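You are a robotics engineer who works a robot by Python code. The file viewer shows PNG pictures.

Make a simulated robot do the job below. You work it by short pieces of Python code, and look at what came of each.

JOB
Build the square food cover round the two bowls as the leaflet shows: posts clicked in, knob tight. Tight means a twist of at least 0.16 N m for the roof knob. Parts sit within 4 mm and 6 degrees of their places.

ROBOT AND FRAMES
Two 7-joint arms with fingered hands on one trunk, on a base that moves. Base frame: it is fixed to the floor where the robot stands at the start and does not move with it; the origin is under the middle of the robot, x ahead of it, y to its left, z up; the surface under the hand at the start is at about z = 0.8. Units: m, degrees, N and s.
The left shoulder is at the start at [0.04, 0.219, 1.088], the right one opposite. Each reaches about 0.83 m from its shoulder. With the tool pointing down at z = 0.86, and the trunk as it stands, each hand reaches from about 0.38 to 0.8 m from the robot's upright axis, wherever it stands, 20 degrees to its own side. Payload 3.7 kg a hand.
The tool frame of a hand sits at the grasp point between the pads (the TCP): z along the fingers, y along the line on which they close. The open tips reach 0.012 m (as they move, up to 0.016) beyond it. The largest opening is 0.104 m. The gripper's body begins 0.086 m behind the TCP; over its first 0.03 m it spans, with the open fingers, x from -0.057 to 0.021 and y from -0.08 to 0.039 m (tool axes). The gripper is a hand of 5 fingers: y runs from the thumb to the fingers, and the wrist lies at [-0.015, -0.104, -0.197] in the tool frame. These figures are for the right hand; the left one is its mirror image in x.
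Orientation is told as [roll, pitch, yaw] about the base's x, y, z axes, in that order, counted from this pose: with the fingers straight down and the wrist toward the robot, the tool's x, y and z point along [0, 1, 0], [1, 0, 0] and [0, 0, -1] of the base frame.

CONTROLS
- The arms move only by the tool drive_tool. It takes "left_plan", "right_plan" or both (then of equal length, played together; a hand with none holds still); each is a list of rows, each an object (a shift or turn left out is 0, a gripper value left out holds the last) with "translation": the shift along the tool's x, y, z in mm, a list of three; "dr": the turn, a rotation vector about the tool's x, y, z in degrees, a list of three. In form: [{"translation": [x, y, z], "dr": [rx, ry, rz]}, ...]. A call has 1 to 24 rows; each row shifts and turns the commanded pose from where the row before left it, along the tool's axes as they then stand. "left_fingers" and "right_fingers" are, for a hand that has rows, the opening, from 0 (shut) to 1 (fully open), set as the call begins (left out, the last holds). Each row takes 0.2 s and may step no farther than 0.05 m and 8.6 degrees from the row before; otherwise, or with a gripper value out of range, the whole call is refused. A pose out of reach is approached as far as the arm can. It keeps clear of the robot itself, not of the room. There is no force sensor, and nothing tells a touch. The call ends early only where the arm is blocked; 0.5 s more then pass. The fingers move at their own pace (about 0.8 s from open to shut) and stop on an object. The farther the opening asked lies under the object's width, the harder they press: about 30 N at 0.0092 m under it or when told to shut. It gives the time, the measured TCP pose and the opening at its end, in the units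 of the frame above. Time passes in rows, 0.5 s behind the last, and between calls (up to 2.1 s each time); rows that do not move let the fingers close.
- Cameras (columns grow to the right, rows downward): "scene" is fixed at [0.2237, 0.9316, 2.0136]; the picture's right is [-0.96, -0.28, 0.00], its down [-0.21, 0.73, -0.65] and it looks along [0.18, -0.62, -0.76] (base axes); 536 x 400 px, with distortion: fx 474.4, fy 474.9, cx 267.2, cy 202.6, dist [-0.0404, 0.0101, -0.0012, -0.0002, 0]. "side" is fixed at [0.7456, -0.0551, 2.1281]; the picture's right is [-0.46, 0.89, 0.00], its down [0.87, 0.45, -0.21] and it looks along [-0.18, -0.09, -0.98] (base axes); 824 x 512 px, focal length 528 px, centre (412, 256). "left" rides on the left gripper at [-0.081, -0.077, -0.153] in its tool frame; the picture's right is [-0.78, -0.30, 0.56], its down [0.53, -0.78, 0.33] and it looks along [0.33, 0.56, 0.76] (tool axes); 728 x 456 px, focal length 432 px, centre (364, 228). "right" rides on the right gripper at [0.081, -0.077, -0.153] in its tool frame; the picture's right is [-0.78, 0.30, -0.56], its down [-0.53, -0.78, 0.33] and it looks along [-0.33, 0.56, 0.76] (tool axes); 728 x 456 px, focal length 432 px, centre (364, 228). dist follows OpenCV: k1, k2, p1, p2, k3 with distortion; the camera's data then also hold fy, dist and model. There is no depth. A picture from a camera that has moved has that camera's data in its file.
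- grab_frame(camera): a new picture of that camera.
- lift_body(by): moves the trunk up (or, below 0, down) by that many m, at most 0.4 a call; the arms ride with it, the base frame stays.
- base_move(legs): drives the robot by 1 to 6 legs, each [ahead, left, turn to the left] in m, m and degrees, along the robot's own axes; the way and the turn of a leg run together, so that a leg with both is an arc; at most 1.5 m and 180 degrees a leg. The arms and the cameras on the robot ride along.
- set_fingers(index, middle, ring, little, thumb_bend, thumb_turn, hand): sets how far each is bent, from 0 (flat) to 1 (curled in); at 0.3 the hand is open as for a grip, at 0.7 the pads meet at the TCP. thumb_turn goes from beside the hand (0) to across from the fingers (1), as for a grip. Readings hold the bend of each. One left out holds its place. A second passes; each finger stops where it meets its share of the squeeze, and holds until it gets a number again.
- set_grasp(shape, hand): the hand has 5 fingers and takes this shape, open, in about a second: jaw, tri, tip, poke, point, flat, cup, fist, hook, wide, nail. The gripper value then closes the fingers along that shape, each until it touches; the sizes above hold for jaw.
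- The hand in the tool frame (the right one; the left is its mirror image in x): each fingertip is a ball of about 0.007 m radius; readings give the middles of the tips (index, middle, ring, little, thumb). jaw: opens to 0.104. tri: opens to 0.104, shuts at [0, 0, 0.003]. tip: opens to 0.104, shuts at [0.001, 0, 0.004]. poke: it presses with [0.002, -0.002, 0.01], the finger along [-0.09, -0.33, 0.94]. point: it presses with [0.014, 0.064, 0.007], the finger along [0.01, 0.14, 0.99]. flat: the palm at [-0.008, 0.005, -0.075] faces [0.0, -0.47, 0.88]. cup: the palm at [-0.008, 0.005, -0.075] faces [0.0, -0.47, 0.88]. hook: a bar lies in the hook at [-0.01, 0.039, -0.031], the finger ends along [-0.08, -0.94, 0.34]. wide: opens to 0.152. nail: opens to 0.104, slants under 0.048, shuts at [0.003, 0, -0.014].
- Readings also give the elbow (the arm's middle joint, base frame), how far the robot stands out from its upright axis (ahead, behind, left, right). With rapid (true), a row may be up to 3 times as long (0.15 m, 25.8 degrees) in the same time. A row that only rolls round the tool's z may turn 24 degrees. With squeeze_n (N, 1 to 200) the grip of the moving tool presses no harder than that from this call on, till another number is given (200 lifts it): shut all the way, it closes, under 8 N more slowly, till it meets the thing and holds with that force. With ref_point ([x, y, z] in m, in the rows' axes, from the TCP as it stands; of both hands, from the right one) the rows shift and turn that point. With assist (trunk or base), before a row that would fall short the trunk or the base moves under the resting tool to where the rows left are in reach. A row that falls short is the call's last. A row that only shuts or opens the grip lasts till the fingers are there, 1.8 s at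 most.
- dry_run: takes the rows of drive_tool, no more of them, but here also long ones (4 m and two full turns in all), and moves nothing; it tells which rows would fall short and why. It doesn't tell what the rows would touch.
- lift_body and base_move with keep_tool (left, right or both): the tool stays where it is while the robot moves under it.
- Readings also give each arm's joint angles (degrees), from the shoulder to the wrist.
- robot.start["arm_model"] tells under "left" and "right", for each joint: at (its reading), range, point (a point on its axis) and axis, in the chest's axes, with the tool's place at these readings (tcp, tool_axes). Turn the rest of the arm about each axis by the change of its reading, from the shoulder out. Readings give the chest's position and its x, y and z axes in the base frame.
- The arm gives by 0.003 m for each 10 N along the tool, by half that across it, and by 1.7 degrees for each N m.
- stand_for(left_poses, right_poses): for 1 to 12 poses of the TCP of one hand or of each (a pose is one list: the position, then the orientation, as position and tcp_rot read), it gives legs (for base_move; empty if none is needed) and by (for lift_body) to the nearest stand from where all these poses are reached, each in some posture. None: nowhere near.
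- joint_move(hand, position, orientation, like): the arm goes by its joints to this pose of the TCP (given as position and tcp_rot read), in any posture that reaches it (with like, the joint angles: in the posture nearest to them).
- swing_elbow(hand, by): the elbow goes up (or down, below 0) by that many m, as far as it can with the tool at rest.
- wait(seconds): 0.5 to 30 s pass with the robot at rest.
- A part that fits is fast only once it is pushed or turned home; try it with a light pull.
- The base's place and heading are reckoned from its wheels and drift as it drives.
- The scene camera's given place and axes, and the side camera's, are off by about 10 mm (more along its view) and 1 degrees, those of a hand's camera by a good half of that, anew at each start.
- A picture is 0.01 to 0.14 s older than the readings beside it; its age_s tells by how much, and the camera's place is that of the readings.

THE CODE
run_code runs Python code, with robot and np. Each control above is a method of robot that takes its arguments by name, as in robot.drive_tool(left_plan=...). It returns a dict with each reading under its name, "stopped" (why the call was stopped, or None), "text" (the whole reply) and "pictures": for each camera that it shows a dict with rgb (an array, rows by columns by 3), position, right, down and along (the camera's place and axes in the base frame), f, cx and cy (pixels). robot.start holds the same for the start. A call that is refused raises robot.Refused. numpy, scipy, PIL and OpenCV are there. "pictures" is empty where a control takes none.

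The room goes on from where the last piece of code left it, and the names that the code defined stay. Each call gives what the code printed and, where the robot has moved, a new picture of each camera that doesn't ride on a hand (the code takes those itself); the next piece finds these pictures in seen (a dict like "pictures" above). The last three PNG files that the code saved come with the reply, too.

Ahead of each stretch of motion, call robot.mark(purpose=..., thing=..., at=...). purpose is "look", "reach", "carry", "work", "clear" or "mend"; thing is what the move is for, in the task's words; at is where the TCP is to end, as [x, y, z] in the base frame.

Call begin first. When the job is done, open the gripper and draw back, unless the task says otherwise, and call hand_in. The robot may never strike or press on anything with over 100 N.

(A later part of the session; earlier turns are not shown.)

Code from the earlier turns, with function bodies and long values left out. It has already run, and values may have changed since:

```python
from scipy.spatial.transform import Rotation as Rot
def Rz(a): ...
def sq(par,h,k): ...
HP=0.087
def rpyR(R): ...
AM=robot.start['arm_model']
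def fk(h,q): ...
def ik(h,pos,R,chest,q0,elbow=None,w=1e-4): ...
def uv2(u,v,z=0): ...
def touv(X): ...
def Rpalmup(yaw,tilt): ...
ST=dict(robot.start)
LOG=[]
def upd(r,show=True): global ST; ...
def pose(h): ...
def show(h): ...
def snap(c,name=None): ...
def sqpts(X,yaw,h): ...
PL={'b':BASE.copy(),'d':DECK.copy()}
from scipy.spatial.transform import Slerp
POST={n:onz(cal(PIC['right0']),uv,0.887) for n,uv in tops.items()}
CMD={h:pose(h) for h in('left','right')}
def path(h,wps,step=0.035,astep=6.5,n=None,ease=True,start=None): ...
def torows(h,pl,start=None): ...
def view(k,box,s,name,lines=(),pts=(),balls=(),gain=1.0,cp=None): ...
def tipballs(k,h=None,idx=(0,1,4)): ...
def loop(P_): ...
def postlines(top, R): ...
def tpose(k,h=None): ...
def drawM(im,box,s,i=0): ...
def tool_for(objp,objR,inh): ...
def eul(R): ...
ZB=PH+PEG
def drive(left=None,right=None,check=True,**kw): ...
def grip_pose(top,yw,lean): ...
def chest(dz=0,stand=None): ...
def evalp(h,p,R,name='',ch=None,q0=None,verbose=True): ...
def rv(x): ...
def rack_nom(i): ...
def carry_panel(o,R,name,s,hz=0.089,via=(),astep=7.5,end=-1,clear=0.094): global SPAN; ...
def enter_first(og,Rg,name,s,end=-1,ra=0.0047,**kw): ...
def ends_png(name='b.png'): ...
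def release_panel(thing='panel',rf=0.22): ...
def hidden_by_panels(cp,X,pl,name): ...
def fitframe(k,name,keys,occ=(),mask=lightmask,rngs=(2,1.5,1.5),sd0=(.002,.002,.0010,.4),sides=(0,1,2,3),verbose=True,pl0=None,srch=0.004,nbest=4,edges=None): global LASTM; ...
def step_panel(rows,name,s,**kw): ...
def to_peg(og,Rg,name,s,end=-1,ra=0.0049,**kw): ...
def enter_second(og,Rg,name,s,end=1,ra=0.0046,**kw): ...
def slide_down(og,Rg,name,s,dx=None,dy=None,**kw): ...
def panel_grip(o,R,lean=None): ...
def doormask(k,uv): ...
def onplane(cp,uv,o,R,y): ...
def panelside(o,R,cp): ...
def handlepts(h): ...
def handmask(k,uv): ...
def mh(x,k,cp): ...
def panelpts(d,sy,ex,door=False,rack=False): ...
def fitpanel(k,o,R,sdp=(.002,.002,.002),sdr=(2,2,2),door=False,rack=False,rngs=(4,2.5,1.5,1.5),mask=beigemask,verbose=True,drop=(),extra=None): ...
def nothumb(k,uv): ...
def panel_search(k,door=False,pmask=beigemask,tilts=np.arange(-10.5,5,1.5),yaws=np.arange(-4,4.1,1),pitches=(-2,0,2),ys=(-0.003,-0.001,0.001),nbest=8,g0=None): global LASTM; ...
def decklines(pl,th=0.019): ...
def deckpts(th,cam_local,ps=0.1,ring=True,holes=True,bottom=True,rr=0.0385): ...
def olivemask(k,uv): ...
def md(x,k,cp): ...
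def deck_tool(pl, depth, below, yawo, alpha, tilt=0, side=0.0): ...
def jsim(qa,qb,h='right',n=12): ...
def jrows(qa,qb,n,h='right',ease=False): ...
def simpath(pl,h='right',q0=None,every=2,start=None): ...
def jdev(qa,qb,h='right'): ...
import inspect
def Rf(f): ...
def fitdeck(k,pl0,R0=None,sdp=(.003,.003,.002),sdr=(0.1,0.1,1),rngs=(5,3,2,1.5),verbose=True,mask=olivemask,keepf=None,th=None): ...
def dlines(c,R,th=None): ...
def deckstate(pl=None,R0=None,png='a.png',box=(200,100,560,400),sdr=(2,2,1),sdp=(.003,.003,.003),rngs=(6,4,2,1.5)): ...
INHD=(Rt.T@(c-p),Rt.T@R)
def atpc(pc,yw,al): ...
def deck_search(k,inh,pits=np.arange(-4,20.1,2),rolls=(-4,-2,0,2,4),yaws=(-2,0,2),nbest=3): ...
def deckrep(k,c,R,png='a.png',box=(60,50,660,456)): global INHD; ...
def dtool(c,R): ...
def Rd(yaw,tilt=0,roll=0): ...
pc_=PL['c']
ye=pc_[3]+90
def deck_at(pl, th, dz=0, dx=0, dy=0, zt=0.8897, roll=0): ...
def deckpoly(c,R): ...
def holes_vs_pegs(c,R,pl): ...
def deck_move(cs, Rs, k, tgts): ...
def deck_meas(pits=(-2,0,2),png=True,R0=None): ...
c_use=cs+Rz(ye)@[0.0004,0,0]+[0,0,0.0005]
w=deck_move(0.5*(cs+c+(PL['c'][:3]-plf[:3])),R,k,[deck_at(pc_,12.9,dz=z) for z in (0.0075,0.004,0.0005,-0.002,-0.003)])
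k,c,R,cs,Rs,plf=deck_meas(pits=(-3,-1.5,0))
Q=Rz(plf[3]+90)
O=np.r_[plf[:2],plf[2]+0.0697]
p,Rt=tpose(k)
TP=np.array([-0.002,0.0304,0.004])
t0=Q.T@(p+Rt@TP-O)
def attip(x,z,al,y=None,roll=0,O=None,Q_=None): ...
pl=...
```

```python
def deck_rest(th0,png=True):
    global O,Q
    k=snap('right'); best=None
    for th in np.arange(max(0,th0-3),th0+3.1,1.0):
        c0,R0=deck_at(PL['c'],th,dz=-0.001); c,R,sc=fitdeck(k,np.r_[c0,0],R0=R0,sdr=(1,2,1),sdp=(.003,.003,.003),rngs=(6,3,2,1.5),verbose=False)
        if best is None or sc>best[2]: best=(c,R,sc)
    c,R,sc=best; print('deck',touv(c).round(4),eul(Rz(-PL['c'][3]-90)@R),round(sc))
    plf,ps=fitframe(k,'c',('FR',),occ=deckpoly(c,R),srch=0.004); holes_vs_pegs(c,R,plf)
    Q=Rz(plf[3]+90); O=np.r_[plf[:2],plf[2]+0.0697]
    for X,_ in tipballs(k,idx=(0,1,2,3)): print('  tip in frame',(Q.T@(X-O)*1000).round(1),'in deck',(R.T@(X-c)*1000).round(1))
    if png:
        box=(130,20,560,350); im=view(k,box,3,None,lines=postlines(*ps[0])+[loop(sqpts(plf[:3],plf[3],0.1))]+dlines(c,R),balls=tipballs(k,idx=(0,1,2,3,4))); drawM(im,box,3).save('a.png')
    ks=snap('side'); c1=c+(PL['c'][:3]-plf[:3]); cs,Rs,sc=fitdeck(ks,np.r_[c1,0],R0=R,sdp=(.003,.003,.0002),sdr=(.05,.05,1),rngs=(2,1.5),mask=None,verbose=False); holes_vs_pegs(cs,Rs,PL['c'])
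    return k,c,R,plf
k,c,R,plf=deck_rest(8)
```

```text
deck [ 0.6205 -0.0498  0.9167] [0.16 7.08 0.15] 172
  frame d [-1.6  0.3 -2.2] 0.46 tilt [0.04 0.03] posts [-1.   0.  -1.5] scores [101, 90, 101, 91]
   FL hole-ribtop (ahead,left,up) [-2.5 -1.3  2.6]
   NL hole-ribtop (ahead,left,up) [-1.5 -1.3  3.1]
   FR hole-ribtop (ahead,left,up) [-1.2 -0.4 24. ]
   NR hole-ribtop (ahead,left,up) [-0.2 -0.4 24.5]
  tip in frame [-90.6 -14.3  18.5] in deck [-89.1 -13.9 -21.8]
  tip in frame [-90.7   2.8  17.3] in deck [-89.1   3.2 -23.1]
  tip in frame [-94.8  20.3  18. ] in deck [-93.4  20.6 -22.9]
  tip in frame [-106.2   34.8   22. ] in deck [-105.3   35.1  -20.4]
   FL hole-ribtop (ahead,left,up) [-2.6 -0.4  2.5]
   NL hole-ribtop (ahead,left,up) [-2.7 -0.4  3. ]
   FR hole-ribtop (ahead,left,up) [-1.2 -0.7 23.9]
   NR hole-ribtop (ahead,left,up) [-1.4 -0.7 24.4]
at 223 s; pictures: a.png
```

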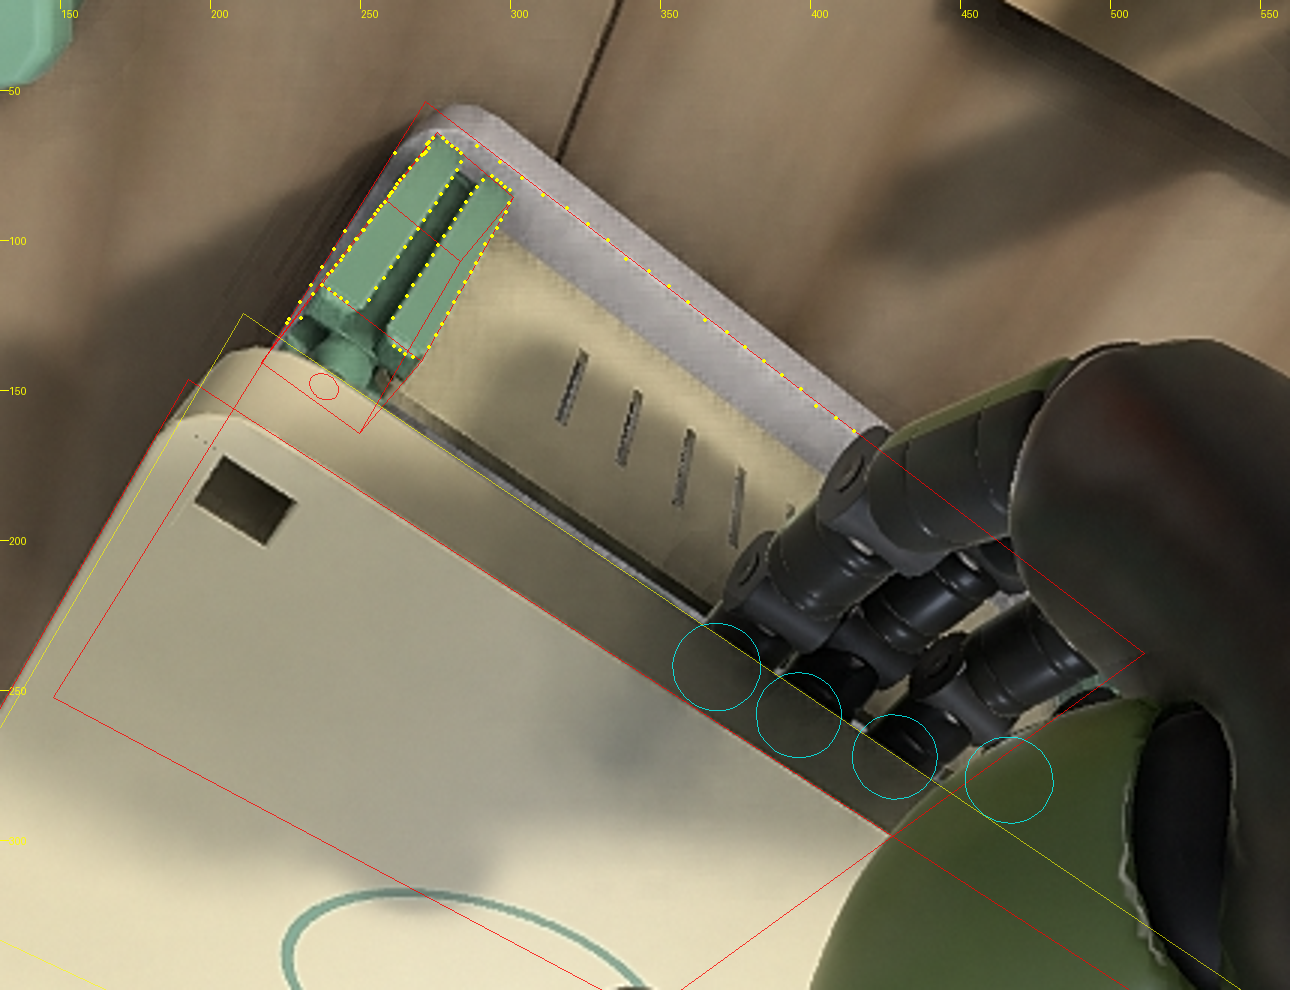

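```python
p,Rt=tpose(k); CMD['right']=(p,Rt); t0=Q.T@(p+Rt@TP-O); print(t0*1000)
pl=[attip(-0.0935,0.0165,20.5),attip(-0.0972,0.0135,21),attip(-0.0996,0.0100,21.5),attip(-0.0992,0.0065,22),attip(-0.0978,0.004,22),attip(-0.0972,0.003,22)]
drive(right=pl)
k,c,R,plf=deck_rest(3)
```

```text
[-90.7007  -5.6685  17.9051]
right 6 rows; meas-cmd mm [1.6 0.3 0.2] deg [ 0.04 -0.15  0.23] gap 0.0471 elbow [ 0.282 -0.368  1.12 ]
deck [ 0.6222 -0.0478  0.9075] [ 0.07  2.13 -0.05] 154
  frame d [ 0.9  0.6 -2.7] 0.06 tilt [0.05 0.09] posts [-0.7 -0.2  0.4] scores [96, 87, 84, 79]
   FL hole-ribtop (ahead,left,up) [ 0.6 -0.1  1.3]
   NL hole-ribtop (ahead,left,up) [ 1.  -0.1  1.5]
   FR hole-ribtop (ahead,left,up) [0.8 0.2 7.8]
   NR hole-ribtop (ahead,left,up) [1.1 0.2 8. ]
  tip in frame [-97.4 -14.6   1. ] in deck [-98.1 -14.8 -23.1]
  tip in frame [-97.    1.9   1.6] in deck [-97.7   1.7 -22.5]
  tip in frame [-101.6   19.7    1.4] in deck [-102.4   19.4  -22.9]
  tip in frame [-113.4   33.4    6.6] in deck [-114.3   33.2  -18.1]
   FL hole-ribtop (ahead,left,up) [ 0.5 -0.4  1.2]
   NL hole-ribtop (ahead,left,up) [ 0.9 -0.4  1.4]
   FR hole-ribtop (ahead,left,up) [ 0.6 -0.1  7.7]
   NR hole-ribtop (ahead,left,up) [ 1.  -0.1  7.9]
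at 224 s; pictures: scene, side, a.png
```

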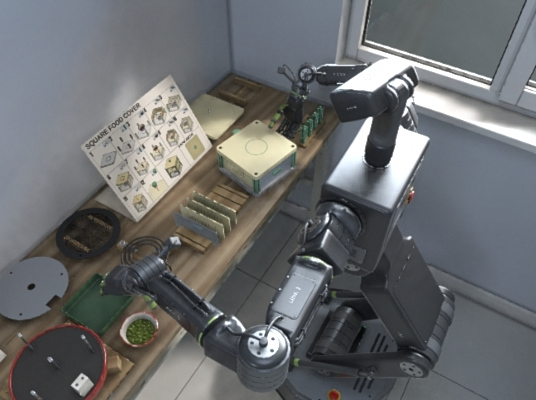

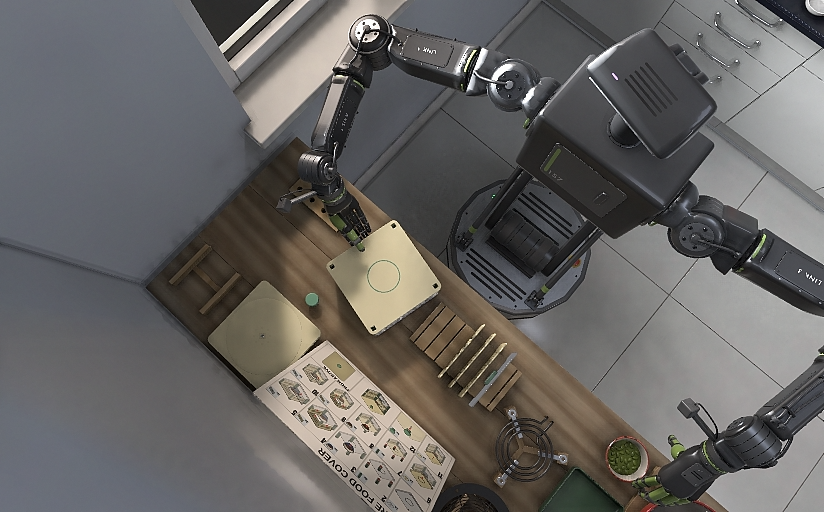

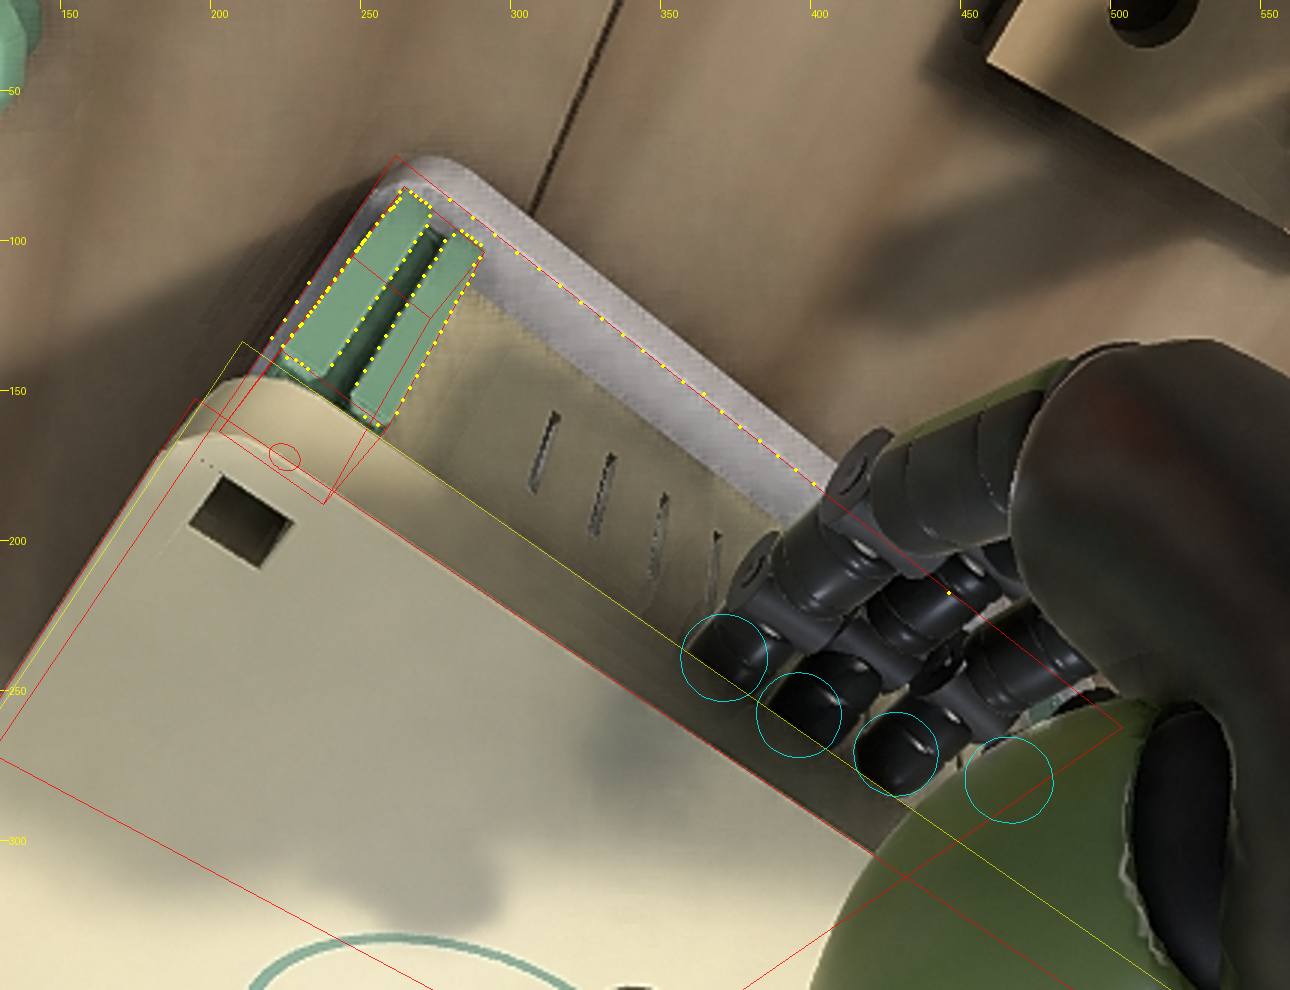

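```python
p,Rt=tpose(k); CMD['right']=(p,Rt); t0=Q.T@(p+Rt@TP-O); print(t0*1000)
robot.mark(purpose='clear',thing='deck',at=list(attip(-0.113,-0.006,24)[0]))
pl=[attip(-0.0978,-0.001,22),attip(-0.0979,-0.004,22),attip(-0.0982,-0.007,22.5),attip(-0.099,-0.0095,23),attip(-0.104,-0.0105,23.5),attip(-0.111,-0.008,24),attip(-0.114,-0.003,24)]
drive(right=pl)
k,c,R,plf=deck_rest(0)
```

```text
[-96.8183  -6.5735   2.2217]
right 7 rows; meas-cmd mm [-2.4  0.8  0.9] deg [ 0.16 -0.13 -0.07] gap 0.0471 elbow [ 0.275 -0.369  1.123]
deck [ 0.6215 -0.051   0.9048] [ 0.16 -0.08 -0.07] 156
  frame d [ 0.7 -0.4 -1.9] 0.16 tilt [0.03 0.07] posts [-0.5 -0.2 -0. ] scores [88, 76, 28, 28]
   FL hole-ribtop (ahead,left,up) [-1.2 -0.2  1. ]
   NL hole-ribtop (ahead,left,up) [-0.5 -0.2  1.5]
   FR hole-ribtop (ahead,left,up) [-1.2  0.5  0.8]
   NR hole-ribtop (ahead,left,up) [-0.5  0.5  1.3]
  tip in frame [-114.4  -13.4   -1.8] in deck [-113.5  -14.   -18.6]
  tip in frame [-114.1    3.3   -2.6] in deck [-113.3    2.7  -19.5]
  tip in frame [-117.1   21.1   -1.4] in deck [-116.4   20.5  -18.2]
  tip in frame [-130.    34.9    3. ] in deck [-129.3   34.3  -13.9]
   FL hole-ribtop (ahead,left,up) [-1.6 -0.4  0.9]
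   NL hole-ribtop (ahead,left,up) [-1.  -0.4  1.4]
   FR hole-ribtop (ahead,left,up) [-1.6  0.2  0.7]
   NR hole-ribtop (ahead,left,up) [-1.   0.2  1.2]
at 226 s; pictures: scene, side, a.png
```

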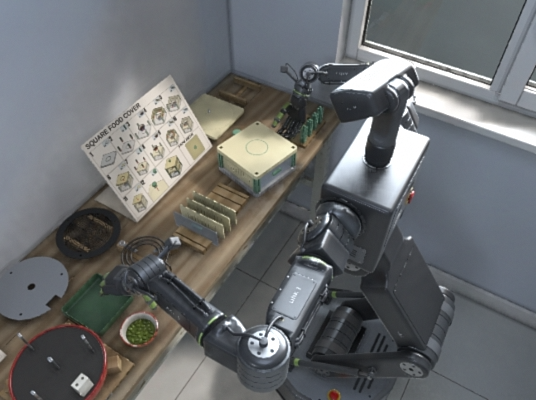

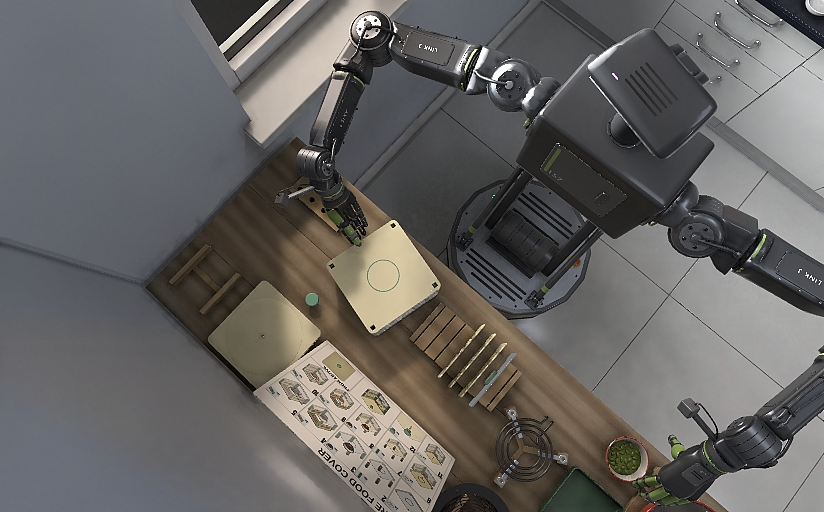

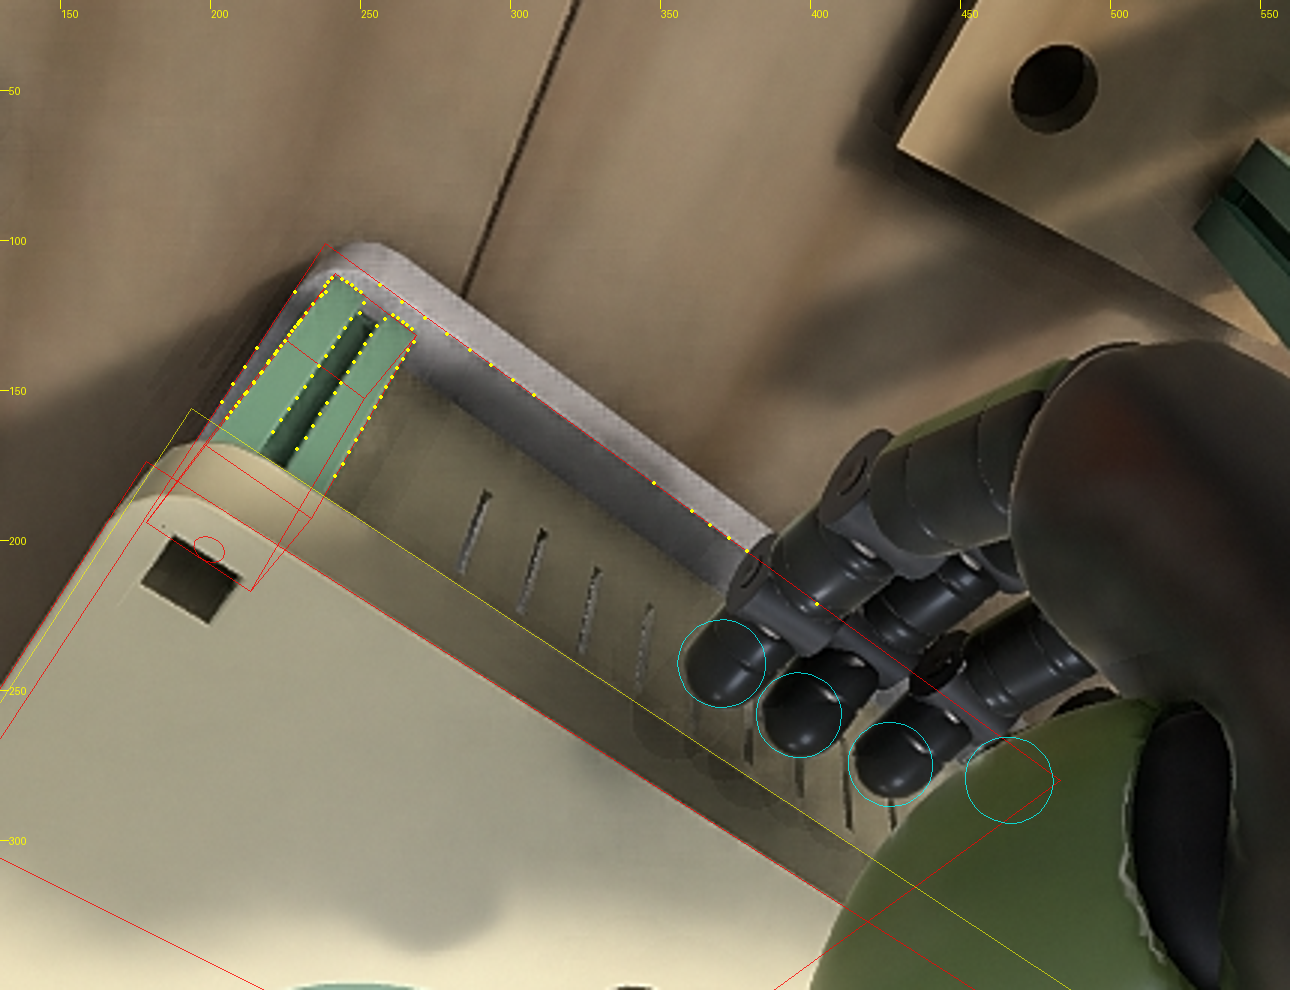

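```python
ks=snap('side'); cs,Rs,sc=fitdeck(ks,np.r_[PL['c'][:2],0.9058,PL['c'][3]],sdp=(.003,.003,.0001),sdr=(.01,.01,1),rngs=(2,1.5),mask=None); PL['e']=np.r_[cs,eul(Rs)[2]]; print(PL['e'],PL['c'])
print(np.array(AM['right']['range']).round(0).tolist())
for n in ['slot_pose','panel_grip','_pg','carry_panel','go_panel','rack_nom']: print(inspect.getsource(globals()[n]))
qn=np.array([102,30,-129,132,45,-92,100.]); qf=np.array([70,60,-90,110,-110,80,-70.])
def poses_():
    P_={}
    for n,ln in (('F1',0),('F4',10)): P_[n]=grip_pose(POST[n],-14.6,ln)
    for key in ('NR','FR','FL','NL'):
        P_[key]=grip_pose(sq(PL['e'],HP,key)+[0,0,ZB],PL['e'][3],0); P_[key+'up']=(P_[key][0]+[0,0,0.045],P_[key][1])
    return P_
for dz in (0,0.06):
    print('dz',dz)
    for n,(p_,R_) in poses_().items():
        evalp('right',p_,R_,n+' n',ch=chest(dz),q0=qn); evalp('right',p_,R_,n+' f',ch=chest(dz),q0=qf)
```

```text
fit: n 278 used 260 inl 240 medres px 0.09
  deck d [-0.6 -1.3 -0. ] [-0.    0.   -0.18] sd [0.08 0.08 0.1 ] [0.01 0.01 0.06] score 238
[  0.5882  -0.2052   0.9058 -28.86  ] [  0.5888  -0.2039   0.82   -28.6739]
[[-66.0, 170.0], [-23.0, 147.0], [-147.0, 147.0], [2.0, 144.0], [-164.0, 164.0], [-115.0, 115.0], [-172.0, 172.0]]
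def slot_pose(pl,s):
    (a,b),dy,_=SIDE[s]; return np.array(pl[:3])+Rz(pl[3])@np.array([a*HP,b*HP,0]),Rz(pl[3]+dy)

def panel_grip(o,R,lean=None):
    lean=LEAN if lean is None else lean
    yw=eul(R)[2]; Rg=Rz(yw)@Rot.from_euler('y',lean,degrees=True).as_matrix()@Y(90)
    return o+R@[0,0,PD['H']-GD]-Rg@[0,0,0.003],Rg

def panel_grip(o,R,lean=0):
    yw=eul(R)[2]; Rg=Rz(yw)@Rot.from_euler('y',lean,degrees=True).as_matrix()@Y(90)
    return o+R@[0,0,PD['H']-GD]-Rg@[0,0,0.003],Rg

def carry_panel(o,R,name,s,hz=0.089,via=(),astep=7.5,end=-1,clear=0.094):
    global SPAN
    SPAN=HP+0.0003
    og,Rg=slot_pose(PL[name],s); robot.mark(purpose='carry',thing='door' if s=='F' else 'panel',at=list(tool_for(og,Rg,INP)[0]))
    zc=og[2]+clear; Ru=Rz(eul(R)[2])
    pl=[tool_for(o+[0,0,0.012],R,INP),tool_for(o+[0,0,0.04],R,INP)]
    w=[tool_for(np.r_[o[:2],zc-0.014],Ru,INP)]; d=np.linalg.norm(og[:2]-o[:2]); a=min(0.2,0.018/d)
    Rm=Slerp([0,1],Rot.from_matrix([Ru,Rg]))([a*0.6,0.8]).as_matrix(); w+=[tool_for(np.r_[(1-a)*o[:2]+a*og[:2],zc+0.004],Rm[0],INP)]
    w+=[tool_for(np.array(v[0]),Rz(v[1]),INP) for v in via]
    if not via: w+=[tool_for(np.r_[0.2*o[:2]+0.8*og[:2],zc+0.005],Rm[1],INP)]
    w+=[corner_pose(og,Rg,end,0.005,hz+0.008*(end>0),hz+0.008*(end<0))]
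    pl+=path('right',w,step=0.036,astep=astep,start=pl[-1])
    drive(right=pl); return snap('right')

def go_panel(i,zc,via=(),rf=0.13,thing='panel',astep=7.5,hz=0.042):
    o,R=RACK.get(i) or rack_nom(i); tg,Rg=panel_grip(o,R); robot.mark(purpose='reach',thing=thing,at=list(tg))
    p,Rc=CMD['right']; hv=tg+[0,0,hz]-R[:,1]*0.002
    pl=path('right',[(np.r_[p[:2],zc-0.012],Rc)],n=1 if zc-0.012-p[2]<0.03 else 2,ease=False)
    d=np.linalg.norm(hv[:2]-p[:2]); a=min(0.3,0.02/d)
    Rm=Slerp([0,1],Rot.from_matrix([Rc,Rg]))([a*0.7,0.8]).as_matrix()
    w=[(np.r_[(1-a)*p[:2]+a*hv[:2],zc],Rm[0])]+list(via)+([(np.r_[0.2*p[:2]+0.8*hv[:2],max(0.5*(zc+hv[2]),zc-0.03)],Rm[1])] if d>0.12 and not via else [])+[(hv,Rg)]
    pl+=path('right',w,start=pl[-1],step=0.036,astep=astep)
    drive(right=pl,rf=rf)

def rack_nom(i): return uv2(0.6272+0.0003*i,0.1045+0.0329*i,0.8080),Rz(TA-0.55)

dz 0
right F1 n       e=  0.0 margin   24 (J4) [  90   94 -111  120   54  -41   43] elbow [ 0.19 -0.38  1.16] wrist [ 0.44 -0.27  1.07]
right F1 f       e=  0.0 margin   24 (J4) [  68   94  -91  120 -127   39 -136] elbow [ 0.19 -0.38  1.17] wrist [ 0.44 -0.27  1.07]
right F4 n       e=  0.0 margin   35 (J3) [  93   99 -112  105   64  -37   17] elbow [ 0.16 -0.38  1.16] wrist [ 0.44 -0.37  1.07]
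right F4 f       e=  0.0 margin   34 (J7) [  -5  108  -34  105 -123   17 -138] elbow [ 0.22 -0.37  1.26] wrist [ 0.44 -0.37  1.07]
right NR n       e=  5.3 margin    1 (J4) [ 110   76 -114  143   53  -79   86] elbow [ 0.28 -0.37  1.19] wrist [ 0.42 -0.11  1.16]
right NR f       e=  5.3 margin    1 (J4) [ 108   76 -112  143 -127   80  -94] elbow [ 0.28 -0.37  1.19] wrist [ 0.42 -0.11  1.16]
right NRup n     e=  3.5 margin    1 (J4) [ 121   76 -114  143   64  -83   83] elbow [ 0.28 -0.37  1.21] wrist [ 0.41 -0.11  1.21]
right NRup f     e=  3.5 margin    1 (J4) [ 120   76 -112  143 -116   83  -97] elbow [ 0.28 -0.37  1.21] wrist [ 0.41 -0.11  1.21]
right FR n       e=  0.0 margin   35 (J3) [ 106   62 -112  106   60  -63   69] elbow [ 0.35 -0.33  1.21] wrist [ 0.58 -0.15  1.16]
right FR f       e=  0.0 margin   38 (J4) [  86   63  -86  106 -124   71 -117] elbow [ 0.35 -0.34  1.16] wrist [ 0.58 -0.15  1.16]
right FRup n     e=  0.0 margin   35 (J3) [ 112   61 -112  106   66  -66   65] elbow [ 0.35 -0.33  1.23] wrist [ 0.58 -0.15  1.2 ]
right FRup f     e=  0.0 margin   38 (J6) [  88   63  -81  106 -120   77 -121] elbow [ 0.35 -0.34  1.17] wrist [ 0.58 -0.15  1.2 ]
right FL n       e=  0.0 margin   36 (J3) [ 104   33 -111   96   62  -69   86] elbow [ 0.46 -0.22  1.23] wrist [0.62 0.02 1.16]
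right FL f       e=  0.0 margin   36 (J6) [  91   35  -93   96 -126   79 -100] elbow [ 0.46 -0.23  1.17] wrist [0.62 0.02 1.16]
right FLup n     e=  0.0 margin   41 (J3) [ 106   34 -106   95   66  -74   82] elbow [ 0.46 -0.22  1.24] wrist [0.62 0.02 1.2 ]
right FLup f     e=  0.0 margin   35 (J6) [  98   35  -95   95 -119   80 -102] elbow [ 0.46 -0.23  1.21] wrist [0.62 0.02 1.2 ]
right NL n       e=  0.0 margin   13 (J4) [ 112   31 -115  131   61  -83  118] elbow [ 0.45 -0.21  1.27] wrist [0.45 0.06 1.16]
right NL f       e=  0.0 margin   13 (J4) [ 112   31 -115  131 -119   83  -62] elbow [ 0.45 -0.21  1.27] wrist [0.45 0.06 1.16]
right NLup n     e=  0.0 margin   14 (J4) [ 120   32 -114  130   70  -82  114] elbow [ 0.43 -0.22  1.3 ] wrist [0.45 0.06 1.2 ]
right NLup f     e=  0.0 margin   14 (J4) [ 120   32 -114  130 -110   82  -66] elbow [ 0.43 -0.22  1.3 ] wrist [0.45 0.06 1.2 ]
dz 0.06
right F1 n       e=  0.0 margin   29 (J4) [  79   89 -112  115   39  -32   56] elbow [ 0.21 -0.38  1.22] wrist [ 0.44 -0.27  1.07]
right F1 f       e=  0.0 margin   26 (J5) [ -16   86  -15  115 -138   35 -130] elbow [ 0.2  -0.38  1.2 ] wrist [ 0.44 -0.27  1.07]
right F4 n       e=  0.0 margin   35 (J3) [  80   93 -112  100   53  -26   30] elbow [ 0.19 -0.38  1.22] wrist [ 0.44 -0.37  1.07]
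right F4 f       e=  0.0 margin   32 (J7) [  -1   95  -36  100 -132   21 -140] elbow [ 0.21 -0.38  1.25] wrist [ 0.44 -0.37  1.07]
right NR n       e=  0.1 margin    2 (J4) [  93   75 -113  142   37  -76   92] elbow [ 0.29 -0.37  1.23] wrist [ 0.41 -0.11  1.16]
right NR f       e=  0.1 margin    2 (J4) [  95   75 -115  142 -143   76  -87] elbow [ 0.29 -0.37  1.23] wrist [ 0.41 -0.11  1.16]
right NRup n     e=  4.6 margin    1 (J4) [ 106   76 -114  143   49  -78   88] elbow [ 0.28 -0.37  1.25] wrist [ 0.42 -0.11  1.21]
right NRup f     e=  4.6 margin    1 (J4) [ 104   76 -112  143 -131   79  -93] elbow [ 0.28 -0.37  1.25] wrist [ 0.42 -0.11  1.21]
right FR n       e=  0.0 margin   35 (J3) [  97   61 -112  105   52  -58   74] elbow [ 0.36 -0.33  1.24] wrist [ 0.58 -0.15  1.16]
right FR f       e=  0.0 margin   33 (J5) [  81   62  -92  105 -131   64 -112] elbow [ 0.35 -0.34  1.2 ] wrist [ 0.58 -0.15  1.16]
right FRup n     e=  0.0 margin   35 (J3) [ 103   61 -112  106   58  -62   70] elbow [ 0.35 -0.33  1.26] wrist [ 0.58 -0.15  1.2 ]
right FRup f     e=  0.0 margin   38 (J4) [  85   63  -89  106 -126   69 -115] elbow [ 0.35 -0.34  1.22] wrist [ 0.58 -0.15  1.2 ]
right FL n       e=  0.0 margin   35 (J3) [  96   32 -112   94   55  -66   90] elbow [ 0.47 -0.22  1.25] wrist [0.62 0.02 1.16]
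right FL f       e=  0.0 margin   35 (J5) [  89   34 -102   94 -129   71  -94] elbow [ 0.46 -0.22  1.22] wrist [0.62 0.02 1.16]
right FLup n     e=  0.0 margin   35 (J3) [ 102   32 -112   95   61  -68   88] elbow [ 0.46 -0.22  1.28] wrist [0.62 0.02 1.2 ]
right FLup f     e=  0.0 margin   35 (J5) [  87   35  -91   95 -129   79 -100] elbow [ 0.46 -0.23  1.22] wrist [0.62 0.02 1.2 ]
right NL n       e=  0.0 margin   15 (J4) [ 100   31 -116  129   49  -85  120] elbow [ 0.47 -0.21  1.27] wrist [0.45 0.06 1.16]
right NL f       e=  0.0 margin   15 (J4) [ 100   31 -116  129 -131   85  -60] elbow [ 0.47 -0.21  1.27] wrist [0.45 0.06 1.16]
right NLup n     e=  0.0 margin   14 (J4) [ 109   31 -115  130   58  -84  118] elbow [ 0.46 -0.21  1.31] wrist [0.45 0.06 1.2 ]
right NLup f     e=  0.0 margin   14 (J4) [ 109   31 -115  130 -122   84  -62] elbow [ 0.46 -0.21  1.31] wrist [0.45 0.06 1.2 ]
at 226 s; pictures: none, as the robot has not moved
```

```python
p,Rt=tpose(k); CMD['right']=(p,Rt)
for ln in (-10,-15,-20):
    g=grip_pose(sq(PL['e'],HP,'NR')+[0,0,ZB],PL['e'][3],ln); evalp('right',g[0],g[1],f'NR {ln}',q0=qf); evalp('right',g[0]+[0,0,0.03],g[1],f'NRup {ln}',q0=qf); g=grip_pose(POST['F1'],-14.6,ln); evalp('right',g[0],g[1],f'F1 {ln}',q0=qf)
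tg,Rg=grip_pose(POST['F4'],-14.6,10); print(touv(tg),Rot.from_matrix(Rg@Rt.T).as_rotvec(degrees=True))
Sl=Slerp([0,1],Rot.from_matrix([Rt,Rg])); S_=lambda f:Sl(f).as_matrix()
HPTS=np.array([[0,0.045,0.01],[0,-0.045,0.01],[0.081,-0.077,-0.153],[-0.05,0.04,-0.04],[-0.057,0.039,-0.115],[-0.015,-0.104,-0.197]])
w1=[(p+[0,0,0.03]-Q[:,0]*0.006,S_(0.06)),(uv2(0.59,-0.22,0.975),S_(0.35))]
w2=[(uv2(0.565,-0.31,0.955),S_(0.72)),(tg+[0,0,0.042],Rg)]
pl=path('right',w1+w2,step=0.036,astep=7.5); print(len(pl)); q=simpath(pl)
print(robot.dry_run(right_plan=torows('right',pl+[(tg,Rg)]))['text'])
print([ (l['right_joint angles'],l['right_tcp_rot']) for l in LOG if 'right_joint angles' in l and l.get('right_shape')=='tri'][::12])
```

```text
right NR -10     e=  4.6 margin    1 (J4) [ 107   86 -112  143 -127   68  -97] elbow [ 0.23 -0.38  1.18] wrist [ 0.41 -0.14  1.16]
right NRup -10   e=  4.6 margin    1 (J4) [ 115   86 -112  143 -119   72 -100] elbow [ 0.23 -0.38  1.18] wrist [ 0.41 -0.14  1.19]
right F1 -10     e=  0.0 margin   30 (J4) [   5  101  -36  114 -108   21 -142] elbow [ 0.2  -0.38  1.22] wrist [ 0.44 -0.31  1.06]
right NR -15     e=  2.7 margin    1 (J4) [ 106   90 -112  143 -127   62  -98] elbow [ 0.21 -0.38  1.17] wrist [ 0.4  -0.16  1.15]
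right NRup -15   e=  3.2 margin    1 (J4) [ 114   90 -112  143 -118   66 -102] elbow [ 0.21 -0.38  1.17] wrist [ 0.4  -0.16  1.18]
right F1 -15     e=  0.1 margin   14 (J7) [  10  100  -41  111  -90   18 -158] elbow [ 0.2  -0.38  1.21] wrist [ 0.44 -0.32  1.06]
right NR -20     e=  0.1 margin    1 (J4) [ 105   94 -112  143 -126   56  -99] elbow [ 0.19 -0.38  1.16] wrist [ 0.39 -0.17  1.14]
right NRup -20   e=  1.0 margin    1 (J4) [ 113   95 -112  143 -118   61 -103] elbow [ 0.19 -0.38  1.16] wrist [ 0.39 -0.17  1.17]
right F1 -20     e=  0.3 margin    2 (J7) [ 102   98 -124  108  -84   30 -170] elbow [ 0.17 -0.38  1.15] wrist [ 0.44 -0.34  1.05]
[ 0.543  -0.3857  0.87  ] [-73.8946 -20.9846  95.9799]
18
0 e 0.0 [ 58  76 -63  97 -74  73 -63] tcp [ 0.603 -0.157  0.935] minz 0.89 cam [ 0.659 -0.274  1.073] wrist [ 0.56 -0.28  1.11] elbow [ 0.28 -0.37  1.13]
2 e 0.0 [ 63  75 -61  97 -79  81 -73] tcp [ 0.599 -0.175  0.961] minz 0.918 cam [ 0.663 -0.26   1.118] wrist [ 0.56 -0.28  1.15] elbow [ 0.28 -0.37  1.14]
4 e 0.0 [ 66  76 -61  97 -84  86 -86] tcp [ 0.594 -0.202  0.973] minz 0.933 cam [ 0.658 -0.25   1.144] wrist [ 0.56 -0.29  1.18] elbow [ 0.28 -0.37  1.14]
6 e 0.0 [ 67  78 -61  98 -90  86 -99] tcp [ 0.588 -0.23   0.975] minz 0.939 cam [ 0.644 -0.241  1.155] wrist [ 0.55 -0.3   1.19] elbow [ 0.27 -0.37  1.15]
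8 e 0.0 [  67   81  -61  100  -95   83 -112] tcp [ 0.58  -0.258  0.97 ] minz 0.94 cam [ 0.62  -0.234  1.154] wrist [ 0.54 -0.3   1.19] elbow [ 0.26 -0.38  1.15]
10 e 0.0 [  65   85  -62  103  -99   77 -125] tcp [ 0.571 -0.288  0.962] minz 0.937 cam [ 0.589 -0.233  1.143] wrist [ 0.52 -0.31  1.18] elbow [ 0.24 -0.38  1.16]
12 e 0.0 [  63   90  -64  105 -103   68 -137] tcp [ 0.563 -0.318  0.952] minz 0.932 cam [ 0.552 -0.238  1.124] wrist [ 0.5  -0.32  1.17] elbow [ 0.21 -0.38  1.17]
14 e 0.0 [  60   96  -68  107 -106   55 -150] tcp [ 0.553 -0.35   0.936] minz 0.921 cam [ 0.512 -0.253  1.093] wrist [ 0.47 -0.34  1.14] elbow [ 0.18 -0.38  1.18]
16 e 0.0 [  57  100  -72  107 -109   41 -161] tcp [ 0.545 -0.38   0.916] minz 0.906 cam [ 0.474 -0.274  1.056] wrist [ 0.44 -0.36  1.11] elbow [ 0.16 -0.38  1.2 ]
17 e 0.0 [  55  101  -73  107 -109   37 -164] tcp [ 0.543 -0.386  0.912] minz 0.902 cam [ 0.466 -0.279  1.049] wrist [ 0.44 -0.37  1.11] elbow [ 0.16 -0.38  1.2 ]
every row is in reach
right fingertips at the last pose, as now bent (base frame): [[0.458, -0.512, 0.866], [0.455, -0.528, 0.869], [0.451, -0.544, 0.875], [0.45, -0.555, 0.891], [0.398, -0.502, 0.868]]
[([53.1, 83.4, -7.0, 110.7, 87.2, -100.8, 21.8], [0.0, 0.2, -14.0]), ([40.6, 39.3, -45.3, 106.9, 7.7, -101.6, 74.0], [-3.2, -10.3, -53.6]), ([80.8, 48.8, -82.1, 100.3, 99.3, -54.5, -30.4], [-4.1, -2.8, 61.3]), ([74.6, 69.1, -77.1, 89.9, 128.6, -69.2, -69.0], [2.0, -10.0, 66.6]), ([97.5, 26.2, -112.5, 96.7, 101.1, -31.8, -28.8], [-11.9, 0.0, 75.0])]
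at 226 s; pictures: scene, side
```

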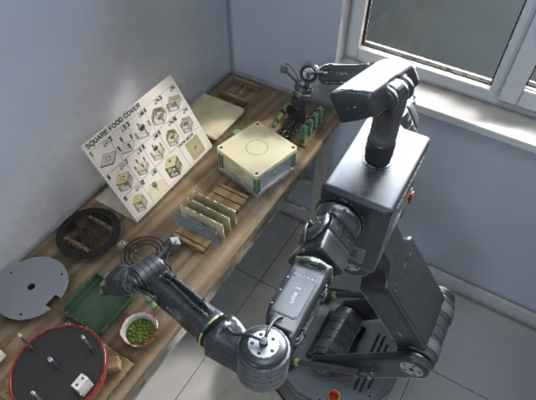

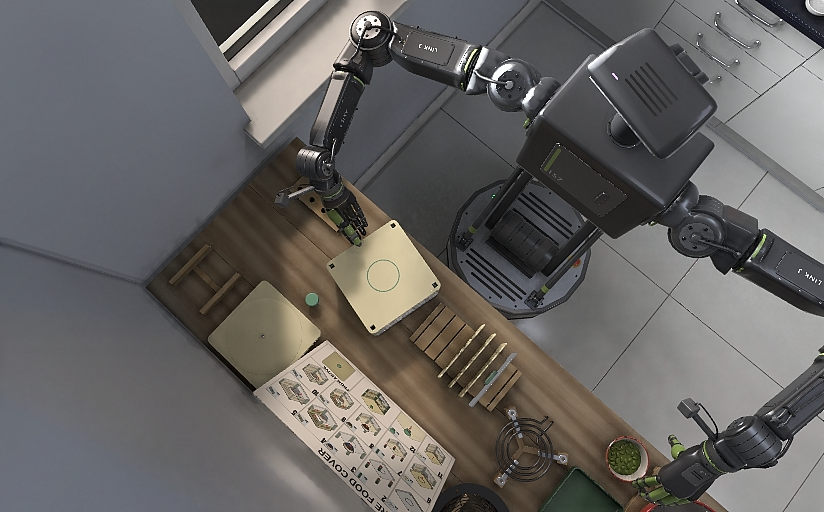

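```python
for n,yw,ln in (('F1',75.4,0),):
    g=grip_pose(POST[n],yw,ln); evalp('right',g[0],g[1],f'{n} {yw}',q0=qn)
g=grip_pose(sq(PL['e'],HP,'NR')+[0,0,ZB],PL['e'][3]+90,0); evalp('right',g[0],g[1],'NR +90',q0=qn); evalp('right',g[0]+[0,0,0.045],g[1],'NRup +90',q0=qn)
q0_=np.array(ST['right_joint angles'])
for f,pos in ((0.15,uv2(0.60,-0.19,0.985)),(0.35,uv2(0.59,-0.22,0.985)),(0.6,uv2(0.575,-0.27,0.985))):
    qa,_,_=ik('right',pos,S_(f),chest(),q0_,w=2e-3)
    for z in (0.06,0.09):
        qe,_,_=evalp('right',tg+[0,0,z],Rg,'F4',q0=np.array([70,95,-85,105,70,-37,17.]),verbose=False)
        print(f,z,qa.round(),qe.round(),jdev(qa,qe))
qa,_,_=ik('right',uv2(0.60,-0.19,0.985),S_(0.15),chest(),q0_,w=2e-3); qe,_,_=evalp('right',tg+[0,0,0.06],Rg,'F4',q0=np.array([70,95,-85,105,70,-37,17.])); jsim(qa,qe,n=14)
```

```text
right F1 75.4    e=  0.0 margin   34 (J5) [  83   76 -101   82  130  -72  -96] elbow [ 0.28 -0.37  1.16] wrist [ 0.56 -0.36  1.07]
right NR +90     e=  0.0 margin   28 (J4) [ 108   80 -112  116  118  -58  -49] elbow [ 0.26 -0.37  1.19] wrist [ 0.51 -0.22  1.16]
right NRup +90   e=  0.0 margin   28 (J4) [ 116   80 -112  116  121  -64  -46] elbow [ 0.26 -0.37  1.2 ] wrist [ 0.51 -0.22  1.2 ]
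0.15 0.06 [ 66.  76. -60.  95. -78.  85. -74.] [ 71. 101. -82. 107.  72. -43.  13.] (np.float64(0.213), np.float64(0.0))
0.15 0.09 [ 66.  76. -60.  95. -78.  85. -74.] [ 73. 102. -79. 108.  76. -48.  10.] (np.float64(0.237), np.float64(0.0))
0.35 0.06 [ 68.  77. -60.  97. -88.  88. -94.] [ 71. 101. -82. 107.  72. -43.  13.] (np.float64(0.213), np.float64(0.0))
0.35 0.09 [ 68.  77. -60.  97. -88.  88. -94.] [ 73. 102. -79. 108.  76. -48.  10.] (np.float64(0.242), np.float64(0.0))
0.6 0.06 [  67.   83.  -59.  103.  -98.   83. -120.] [ 71. 101. -82. 107.  72. -43.  13.] (np.float64(0.2), np.float64(0.0))
0.6 0.09 [  67.   83.  -59.  103.  -98.   83. -120.] [ 73. 102. -79. 108.  76. -48.  10.] (np.float64(0.238), np.float64(0.0))
right F4         e=  0.0 margin   37 (J4) [ 71 101 -82 107  72 -43  13] elbow [ 0.15 -0.38  1.19] wrist [ 0.44 -0.37  1.13]
0.0 tcp [ 0.6   -0.19   0.985] minz 0.942 minv -0.309 cam [ 0.664 -0.275  1.142] elbow [ 0.28 -0.37  1.14]
0.08 tcp [ 0.616 -0.161  1.013] minz 0.968 minv -0.305 cam [ 0.66  -0.289  1.145] elbow [ 0.27 -0.37  1.15]
0.15 tcp [ 0.633 -0.144  1.048] minz 1.002 minv -0.31 cam [ 0.653 -0.307  1.142] elbow [ 0.26 -0.37  1.15]
0.23 tcp [ 0.653 -0.142  1.083] minz 1.039 minv -0.325 cam [ 0.643 -0.325  1.133] elbow [ 0.25 -0.38  1.15]
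0.31 tcp [ 0.673 -0.156  1.115] minz 1.068 minv -0.34 cam [ 0.629 -0.34   1.119] elbow [ 0.24 -0.38  1.16]
0.38 tcp [ 0.692 -0.183  1.138] minz 1.1 minv -0.351 cam [ 0.611 -0.351  1.1  ] elbow [ 0.23 -0.38  1.16]
0.46 tcp [ 0.707 -0.222  1.148] minz 1.081 minv -0.355 cam [ 0.589 -0.355  1.081] elbow [ 0.22 -0.38  1.16]
0.54 tcp [ 0.715 -0.267  1.143] minz 1.063 minv -0.352 cam [ 0.566 -0.352  1.063] elbow [ 0.21 -0.38  1.17]
0.62 tcp [ 0.713 -0.312  1.124] minz 1.05 minv -0.357 cam [ 0.541 -0.342  1.05 ] elbow [ 0.2  -0.38  1.17]
0.69 tcp [ 0.7   -0.352  1.092] minz 1.042 minv -0.395 cam [ 0.519 -0.328  1.042] elbow [ 0.19 -0.38  1.17]
0.77 tcp [ 0.676 -0.382  1.051] minz 1.037 minv -0.418 cam [ 0.499 -0.313  1.042] elbow [ 0.18 -0.38  1.18]
0.85 tcp [ 0.64  -0.399  1.007] minz 0.989 minv -0.425 cam [ 0.484 -0.298  1.047] elbow [ 0.17 -0.38  1.18]
0.92 tcp [ 0.594 -0.4    0.964] minz 0.948 minv -0.421 cam [ 0.473 -0.286  1.056] elbow [ 0.16 -0.38  1.18]
1.0 tcp [ 0.543 -0.386  0.93 ] minz 0.92 minv -0.428 cam [ 0.466 -0.279  1.067] elbow [ 0.15 -0.38  1.19]
at 226 s; pictures: none, as the robot has not moved
```

```python
qe,_,_=evalp('right',tg+[0,0,0.052],Rg,'F4',q0=np.array([70,95,-85,105,70,-37,17.]))
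for al in (24,16,10):
    for x,z in ((-0.116,0.04),(-0.118,0.06),(-0.13,0.06)):
        a=attip(x,z,al); qa,_,_=ik('right',a[0],a[1],chest(),q0_,w=2e-3); print(al,x,z,qa.round(),jdev(qa,qe))
a=attip(-0.118,0.045,18); qa,_,_=ik('right',a[0],a[1],chest(),q0_,w=2e-3); jsim(qa,qe,n=14)
```

```text
right F4         e=  0.0 margin   37 (J4) [ 70 101 -83 107  71 -42  14] elbow [ 0.15 -0.38  1.19] wrist [ 0.44 -0.37  1.12]
24 -0.116 0.04 [ 60.  76. -61.  98. -72.  75. -59.] (np.float64(0.203), np.float64(0.0))
24 -0.118 0.06 [ 62.  77. -60.  98. -71.  77. -58.] (np.float64(0.2), np.float64(0.0))
24 -0.13 0.06 [ 62.  78. -60.  97. -70.  78. -60.] (np.float64(0.201), np.float64(0.0))
16 -0.116 0.04 [ 56.  78. -61.  95. -63.  70. -68.] (np.float64(0.201), np.float64(0.0))
16 -0.118 0.06 [ 58.  79. -60.  95. -62.  72. -66.] (np.float64(0.2), np.float64(0.0))
16 -0.13 0.06 [ 58.  80. -60.  94. -61.  73. -68.] (np.float64(0.2), np.float64(0.0))
10 -0.116 0.04 [ 53.  79. -60.  93. -55.  67. -75.] (np.float64(0.198), np.float64(0.0))
10 -0.118 0.06 [ 55.  80. -59.  93. -55.  70. -73.] (np.float64(0.197), np.float64(0.0))
10 -0.13 0.06 [ 55.  81. -60.  92. -54.  71. -75.] (np.float64(0.198), np.float64(0.0))
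0.0 tcp [ 0.603 -0.161  0.963] minz 0.917 minv -0.308 cam [ 0.652 -0.299  1.083] elbow [ 0.26 -0.37  1.14]
0.08 tcp [ 0.624 -0.149  0.996] minz 0.95 minv -0.315 cam [ 0.645 -0.315  1.084] elbow [ 0.26 -0.37  1.14]
0.15 tcp [ 0.645 -0.148  1.029] minz 0.986 minv -0.33 cam [ 0.635 -0.33   1.08 ] elbow [ 0.25 -0.38  1.15]
0.23 tcp [ 0.666 -0.16   1.059] minz 1.02 minv -0.343 cam [ 0.622 -0.343  1.072] elbow [ 0.24 -0.38  1.15]
0.31 tcp [ 0.686 -0.183  1.083] minz 1.05 minv -0.352 cam [ 0.605 -0.352  1.061] elbow [ 0.23 -0.38  1.16]
0.38 tcp [ 0.701 -0.215  1.098] minz 1.048 minv -0.357 cam [ 0.585 -0.357  1.048] elbow [ 0.23 -0.38  1.16]
0.46 tcp [ 0.71  -0.253  1.101] minz 1.036 minv -0.355 cam [ 0.564 -0.355  1.036] elbow [ 0.22 -0.38  1.16]
0.54 tcp [ 0.712 -0.293  1.093] minz 1.027 minv -0.348 cam [ 0.543 -0.348  1.027] elbow [ 0.21 -0.38  1.17]
0.62 tcp [ 0.704 -0.331  1.075] minz 1.022 minv -0.377 cam [ 0.522 -0.337  1.022] elbow [ 0.2  -0.38  1.17]
0.69 tcp [ 0.687 -0.364  1.048] minz 1.022 minv -0.405 cam [ 0.504 -0.323  1.022] elbow [ 0.19 -0.38  1.18]
0.77 tcp [ 0.662 -0.387  1.016] minz 1.002 minv -0.421 cam [ 0.49  -0.309  1.027] elbow [ 0.18 -0.38  1.18]
0.85 tcp [ 0.628 -0.399  0.981] minz 0.965 minv -0.423 cam [ 0.478 -0.296  1.035] elbow [ 0.17 -0.38  1.18]
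0.92 tcp [ 0.587 -0.398  0.949] minz 0.934 minv -0.421 cam [ 0.471 -0.285  1.046] elbow [ 0.16 -0.38  1.18]
1.0 tcp [ 0.543 -0.386  0.922] minz 0.912 minv -0.428 cam [ 0.466 -0.279  1.059] elbow [ 0.15 -0.38  1.19]
at 226 s; pictures: none, as the robot has not moved
```

```python
a=attip(-0.119,0.045,19)
robot.mark(purpose='reach',thing='post',at=list(tg))
drive(right=path('right',[attip(-0.118,0.012,23),a],n=3))
qa=np.array(ST['right_joint angles']); qm=qa+(qe-qa)*0.86; print(jdev(qa,qm))
cp_,cR=chest(); pm,Rm,_=fk('right',qm); pm=cp_+cR@pm; Rm=cR@Rm; print(touv(pm),rpyR(Rm)); jsim(qa,qm,n=8)
r=upd(robot.joint_move(hand='right',position=[float(x) for x in pm],orientation=[float(x) for x in rpyR(Rm)],like=[float(x) for x in qm])); CMD['right']=pose('right'); show('right')
```

```text
right 3 rows; meas-cmd mm [-0.6  1.6  1.3] deg [-0.48  0.38 -0.4 ] gap 0.0471 elbow [ 0.265 -0.371  1.137]
(np.float64(0.167), np.float64(0.0))
[ 0.6219 -0.3981  0.977 ] [-35.3179 -11.4215   8.8149]
0.0 tcp [ 0.602 -0.16   0.966] minz 0.92 minv -0.301 cam [ 0.651 -0.294  1.09 ] elbow [ 0.26 -0.37  1.14]
0.14 tcp [ 0.633 -0.142  1.018] minz 0.973 minv -0.318 cam [ 0.638 -0.318  1.088] elbow [ 0.25 -0.38  1.14]
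0.29 tcp [ 0.666 -0.156  1.067] minz 1.029 minv -0.339 cam [ 0.618 -0.339  1.074] elbow [ 0.24 -0.38  1.15]
0.43 tcp [ 0.695 -0.199  1.099] minz 1.055 minv -0.35 cam [ 0.589 -0.35   1.055] elbow [ 0.23 -0.38  1.16]
0.57 tcp [ 0.71  -0.26   1.104] minz 1.036 minv -0.347 cam [ 0.556 -0.347  1.036] elbow [ 0.21 -0.38  1.17]
0.71 tcp [ 0.704 -0.324  1.08 ] minz 1.025 minv -0.37 cam [ 0.523 -0.333  1.025] elbow [ 0.2  -0.38  1.17]
0.86 tcp [ 0.675 -0.375  1.033] minz 1.021 minv -0.412 cam [ 0.496 -0.312  1.026] elbow [ 0.19 -0.38  1.18]
1.0 tcp [ 0.622 -0.398  0.977] minz 0.96 minv -0.42 cam [ 0.477 -0.292  1.038] elbow [ 0.17 -0.38  1.18]
right t 230.3 pos [ 0.5024 -0.5406  0.9783] uv [ 0.6218 -0.3976  0.9783] rpy [-35.4, -11.6, 9.0] gap 0.0471 
   q [56.2, 98.6, -68.9, 106.3, 51.0, -24.4, 5.6] elbow uv [ 0.1699 -0.3844  1.194 ] chest z 1.1667
   bend [0.52, 0.52, 0.52, 0.52, 0.52, 1.0] tips [[6.2, 30.4, 3.5], [-10.5, 31.0, 4.1], [-28.3, 31.0, 0.9], [-42.2, 32.2, -12.6], [-0.4, -31.0, 2.2]]
at 230 s; pictures: scene, side
```

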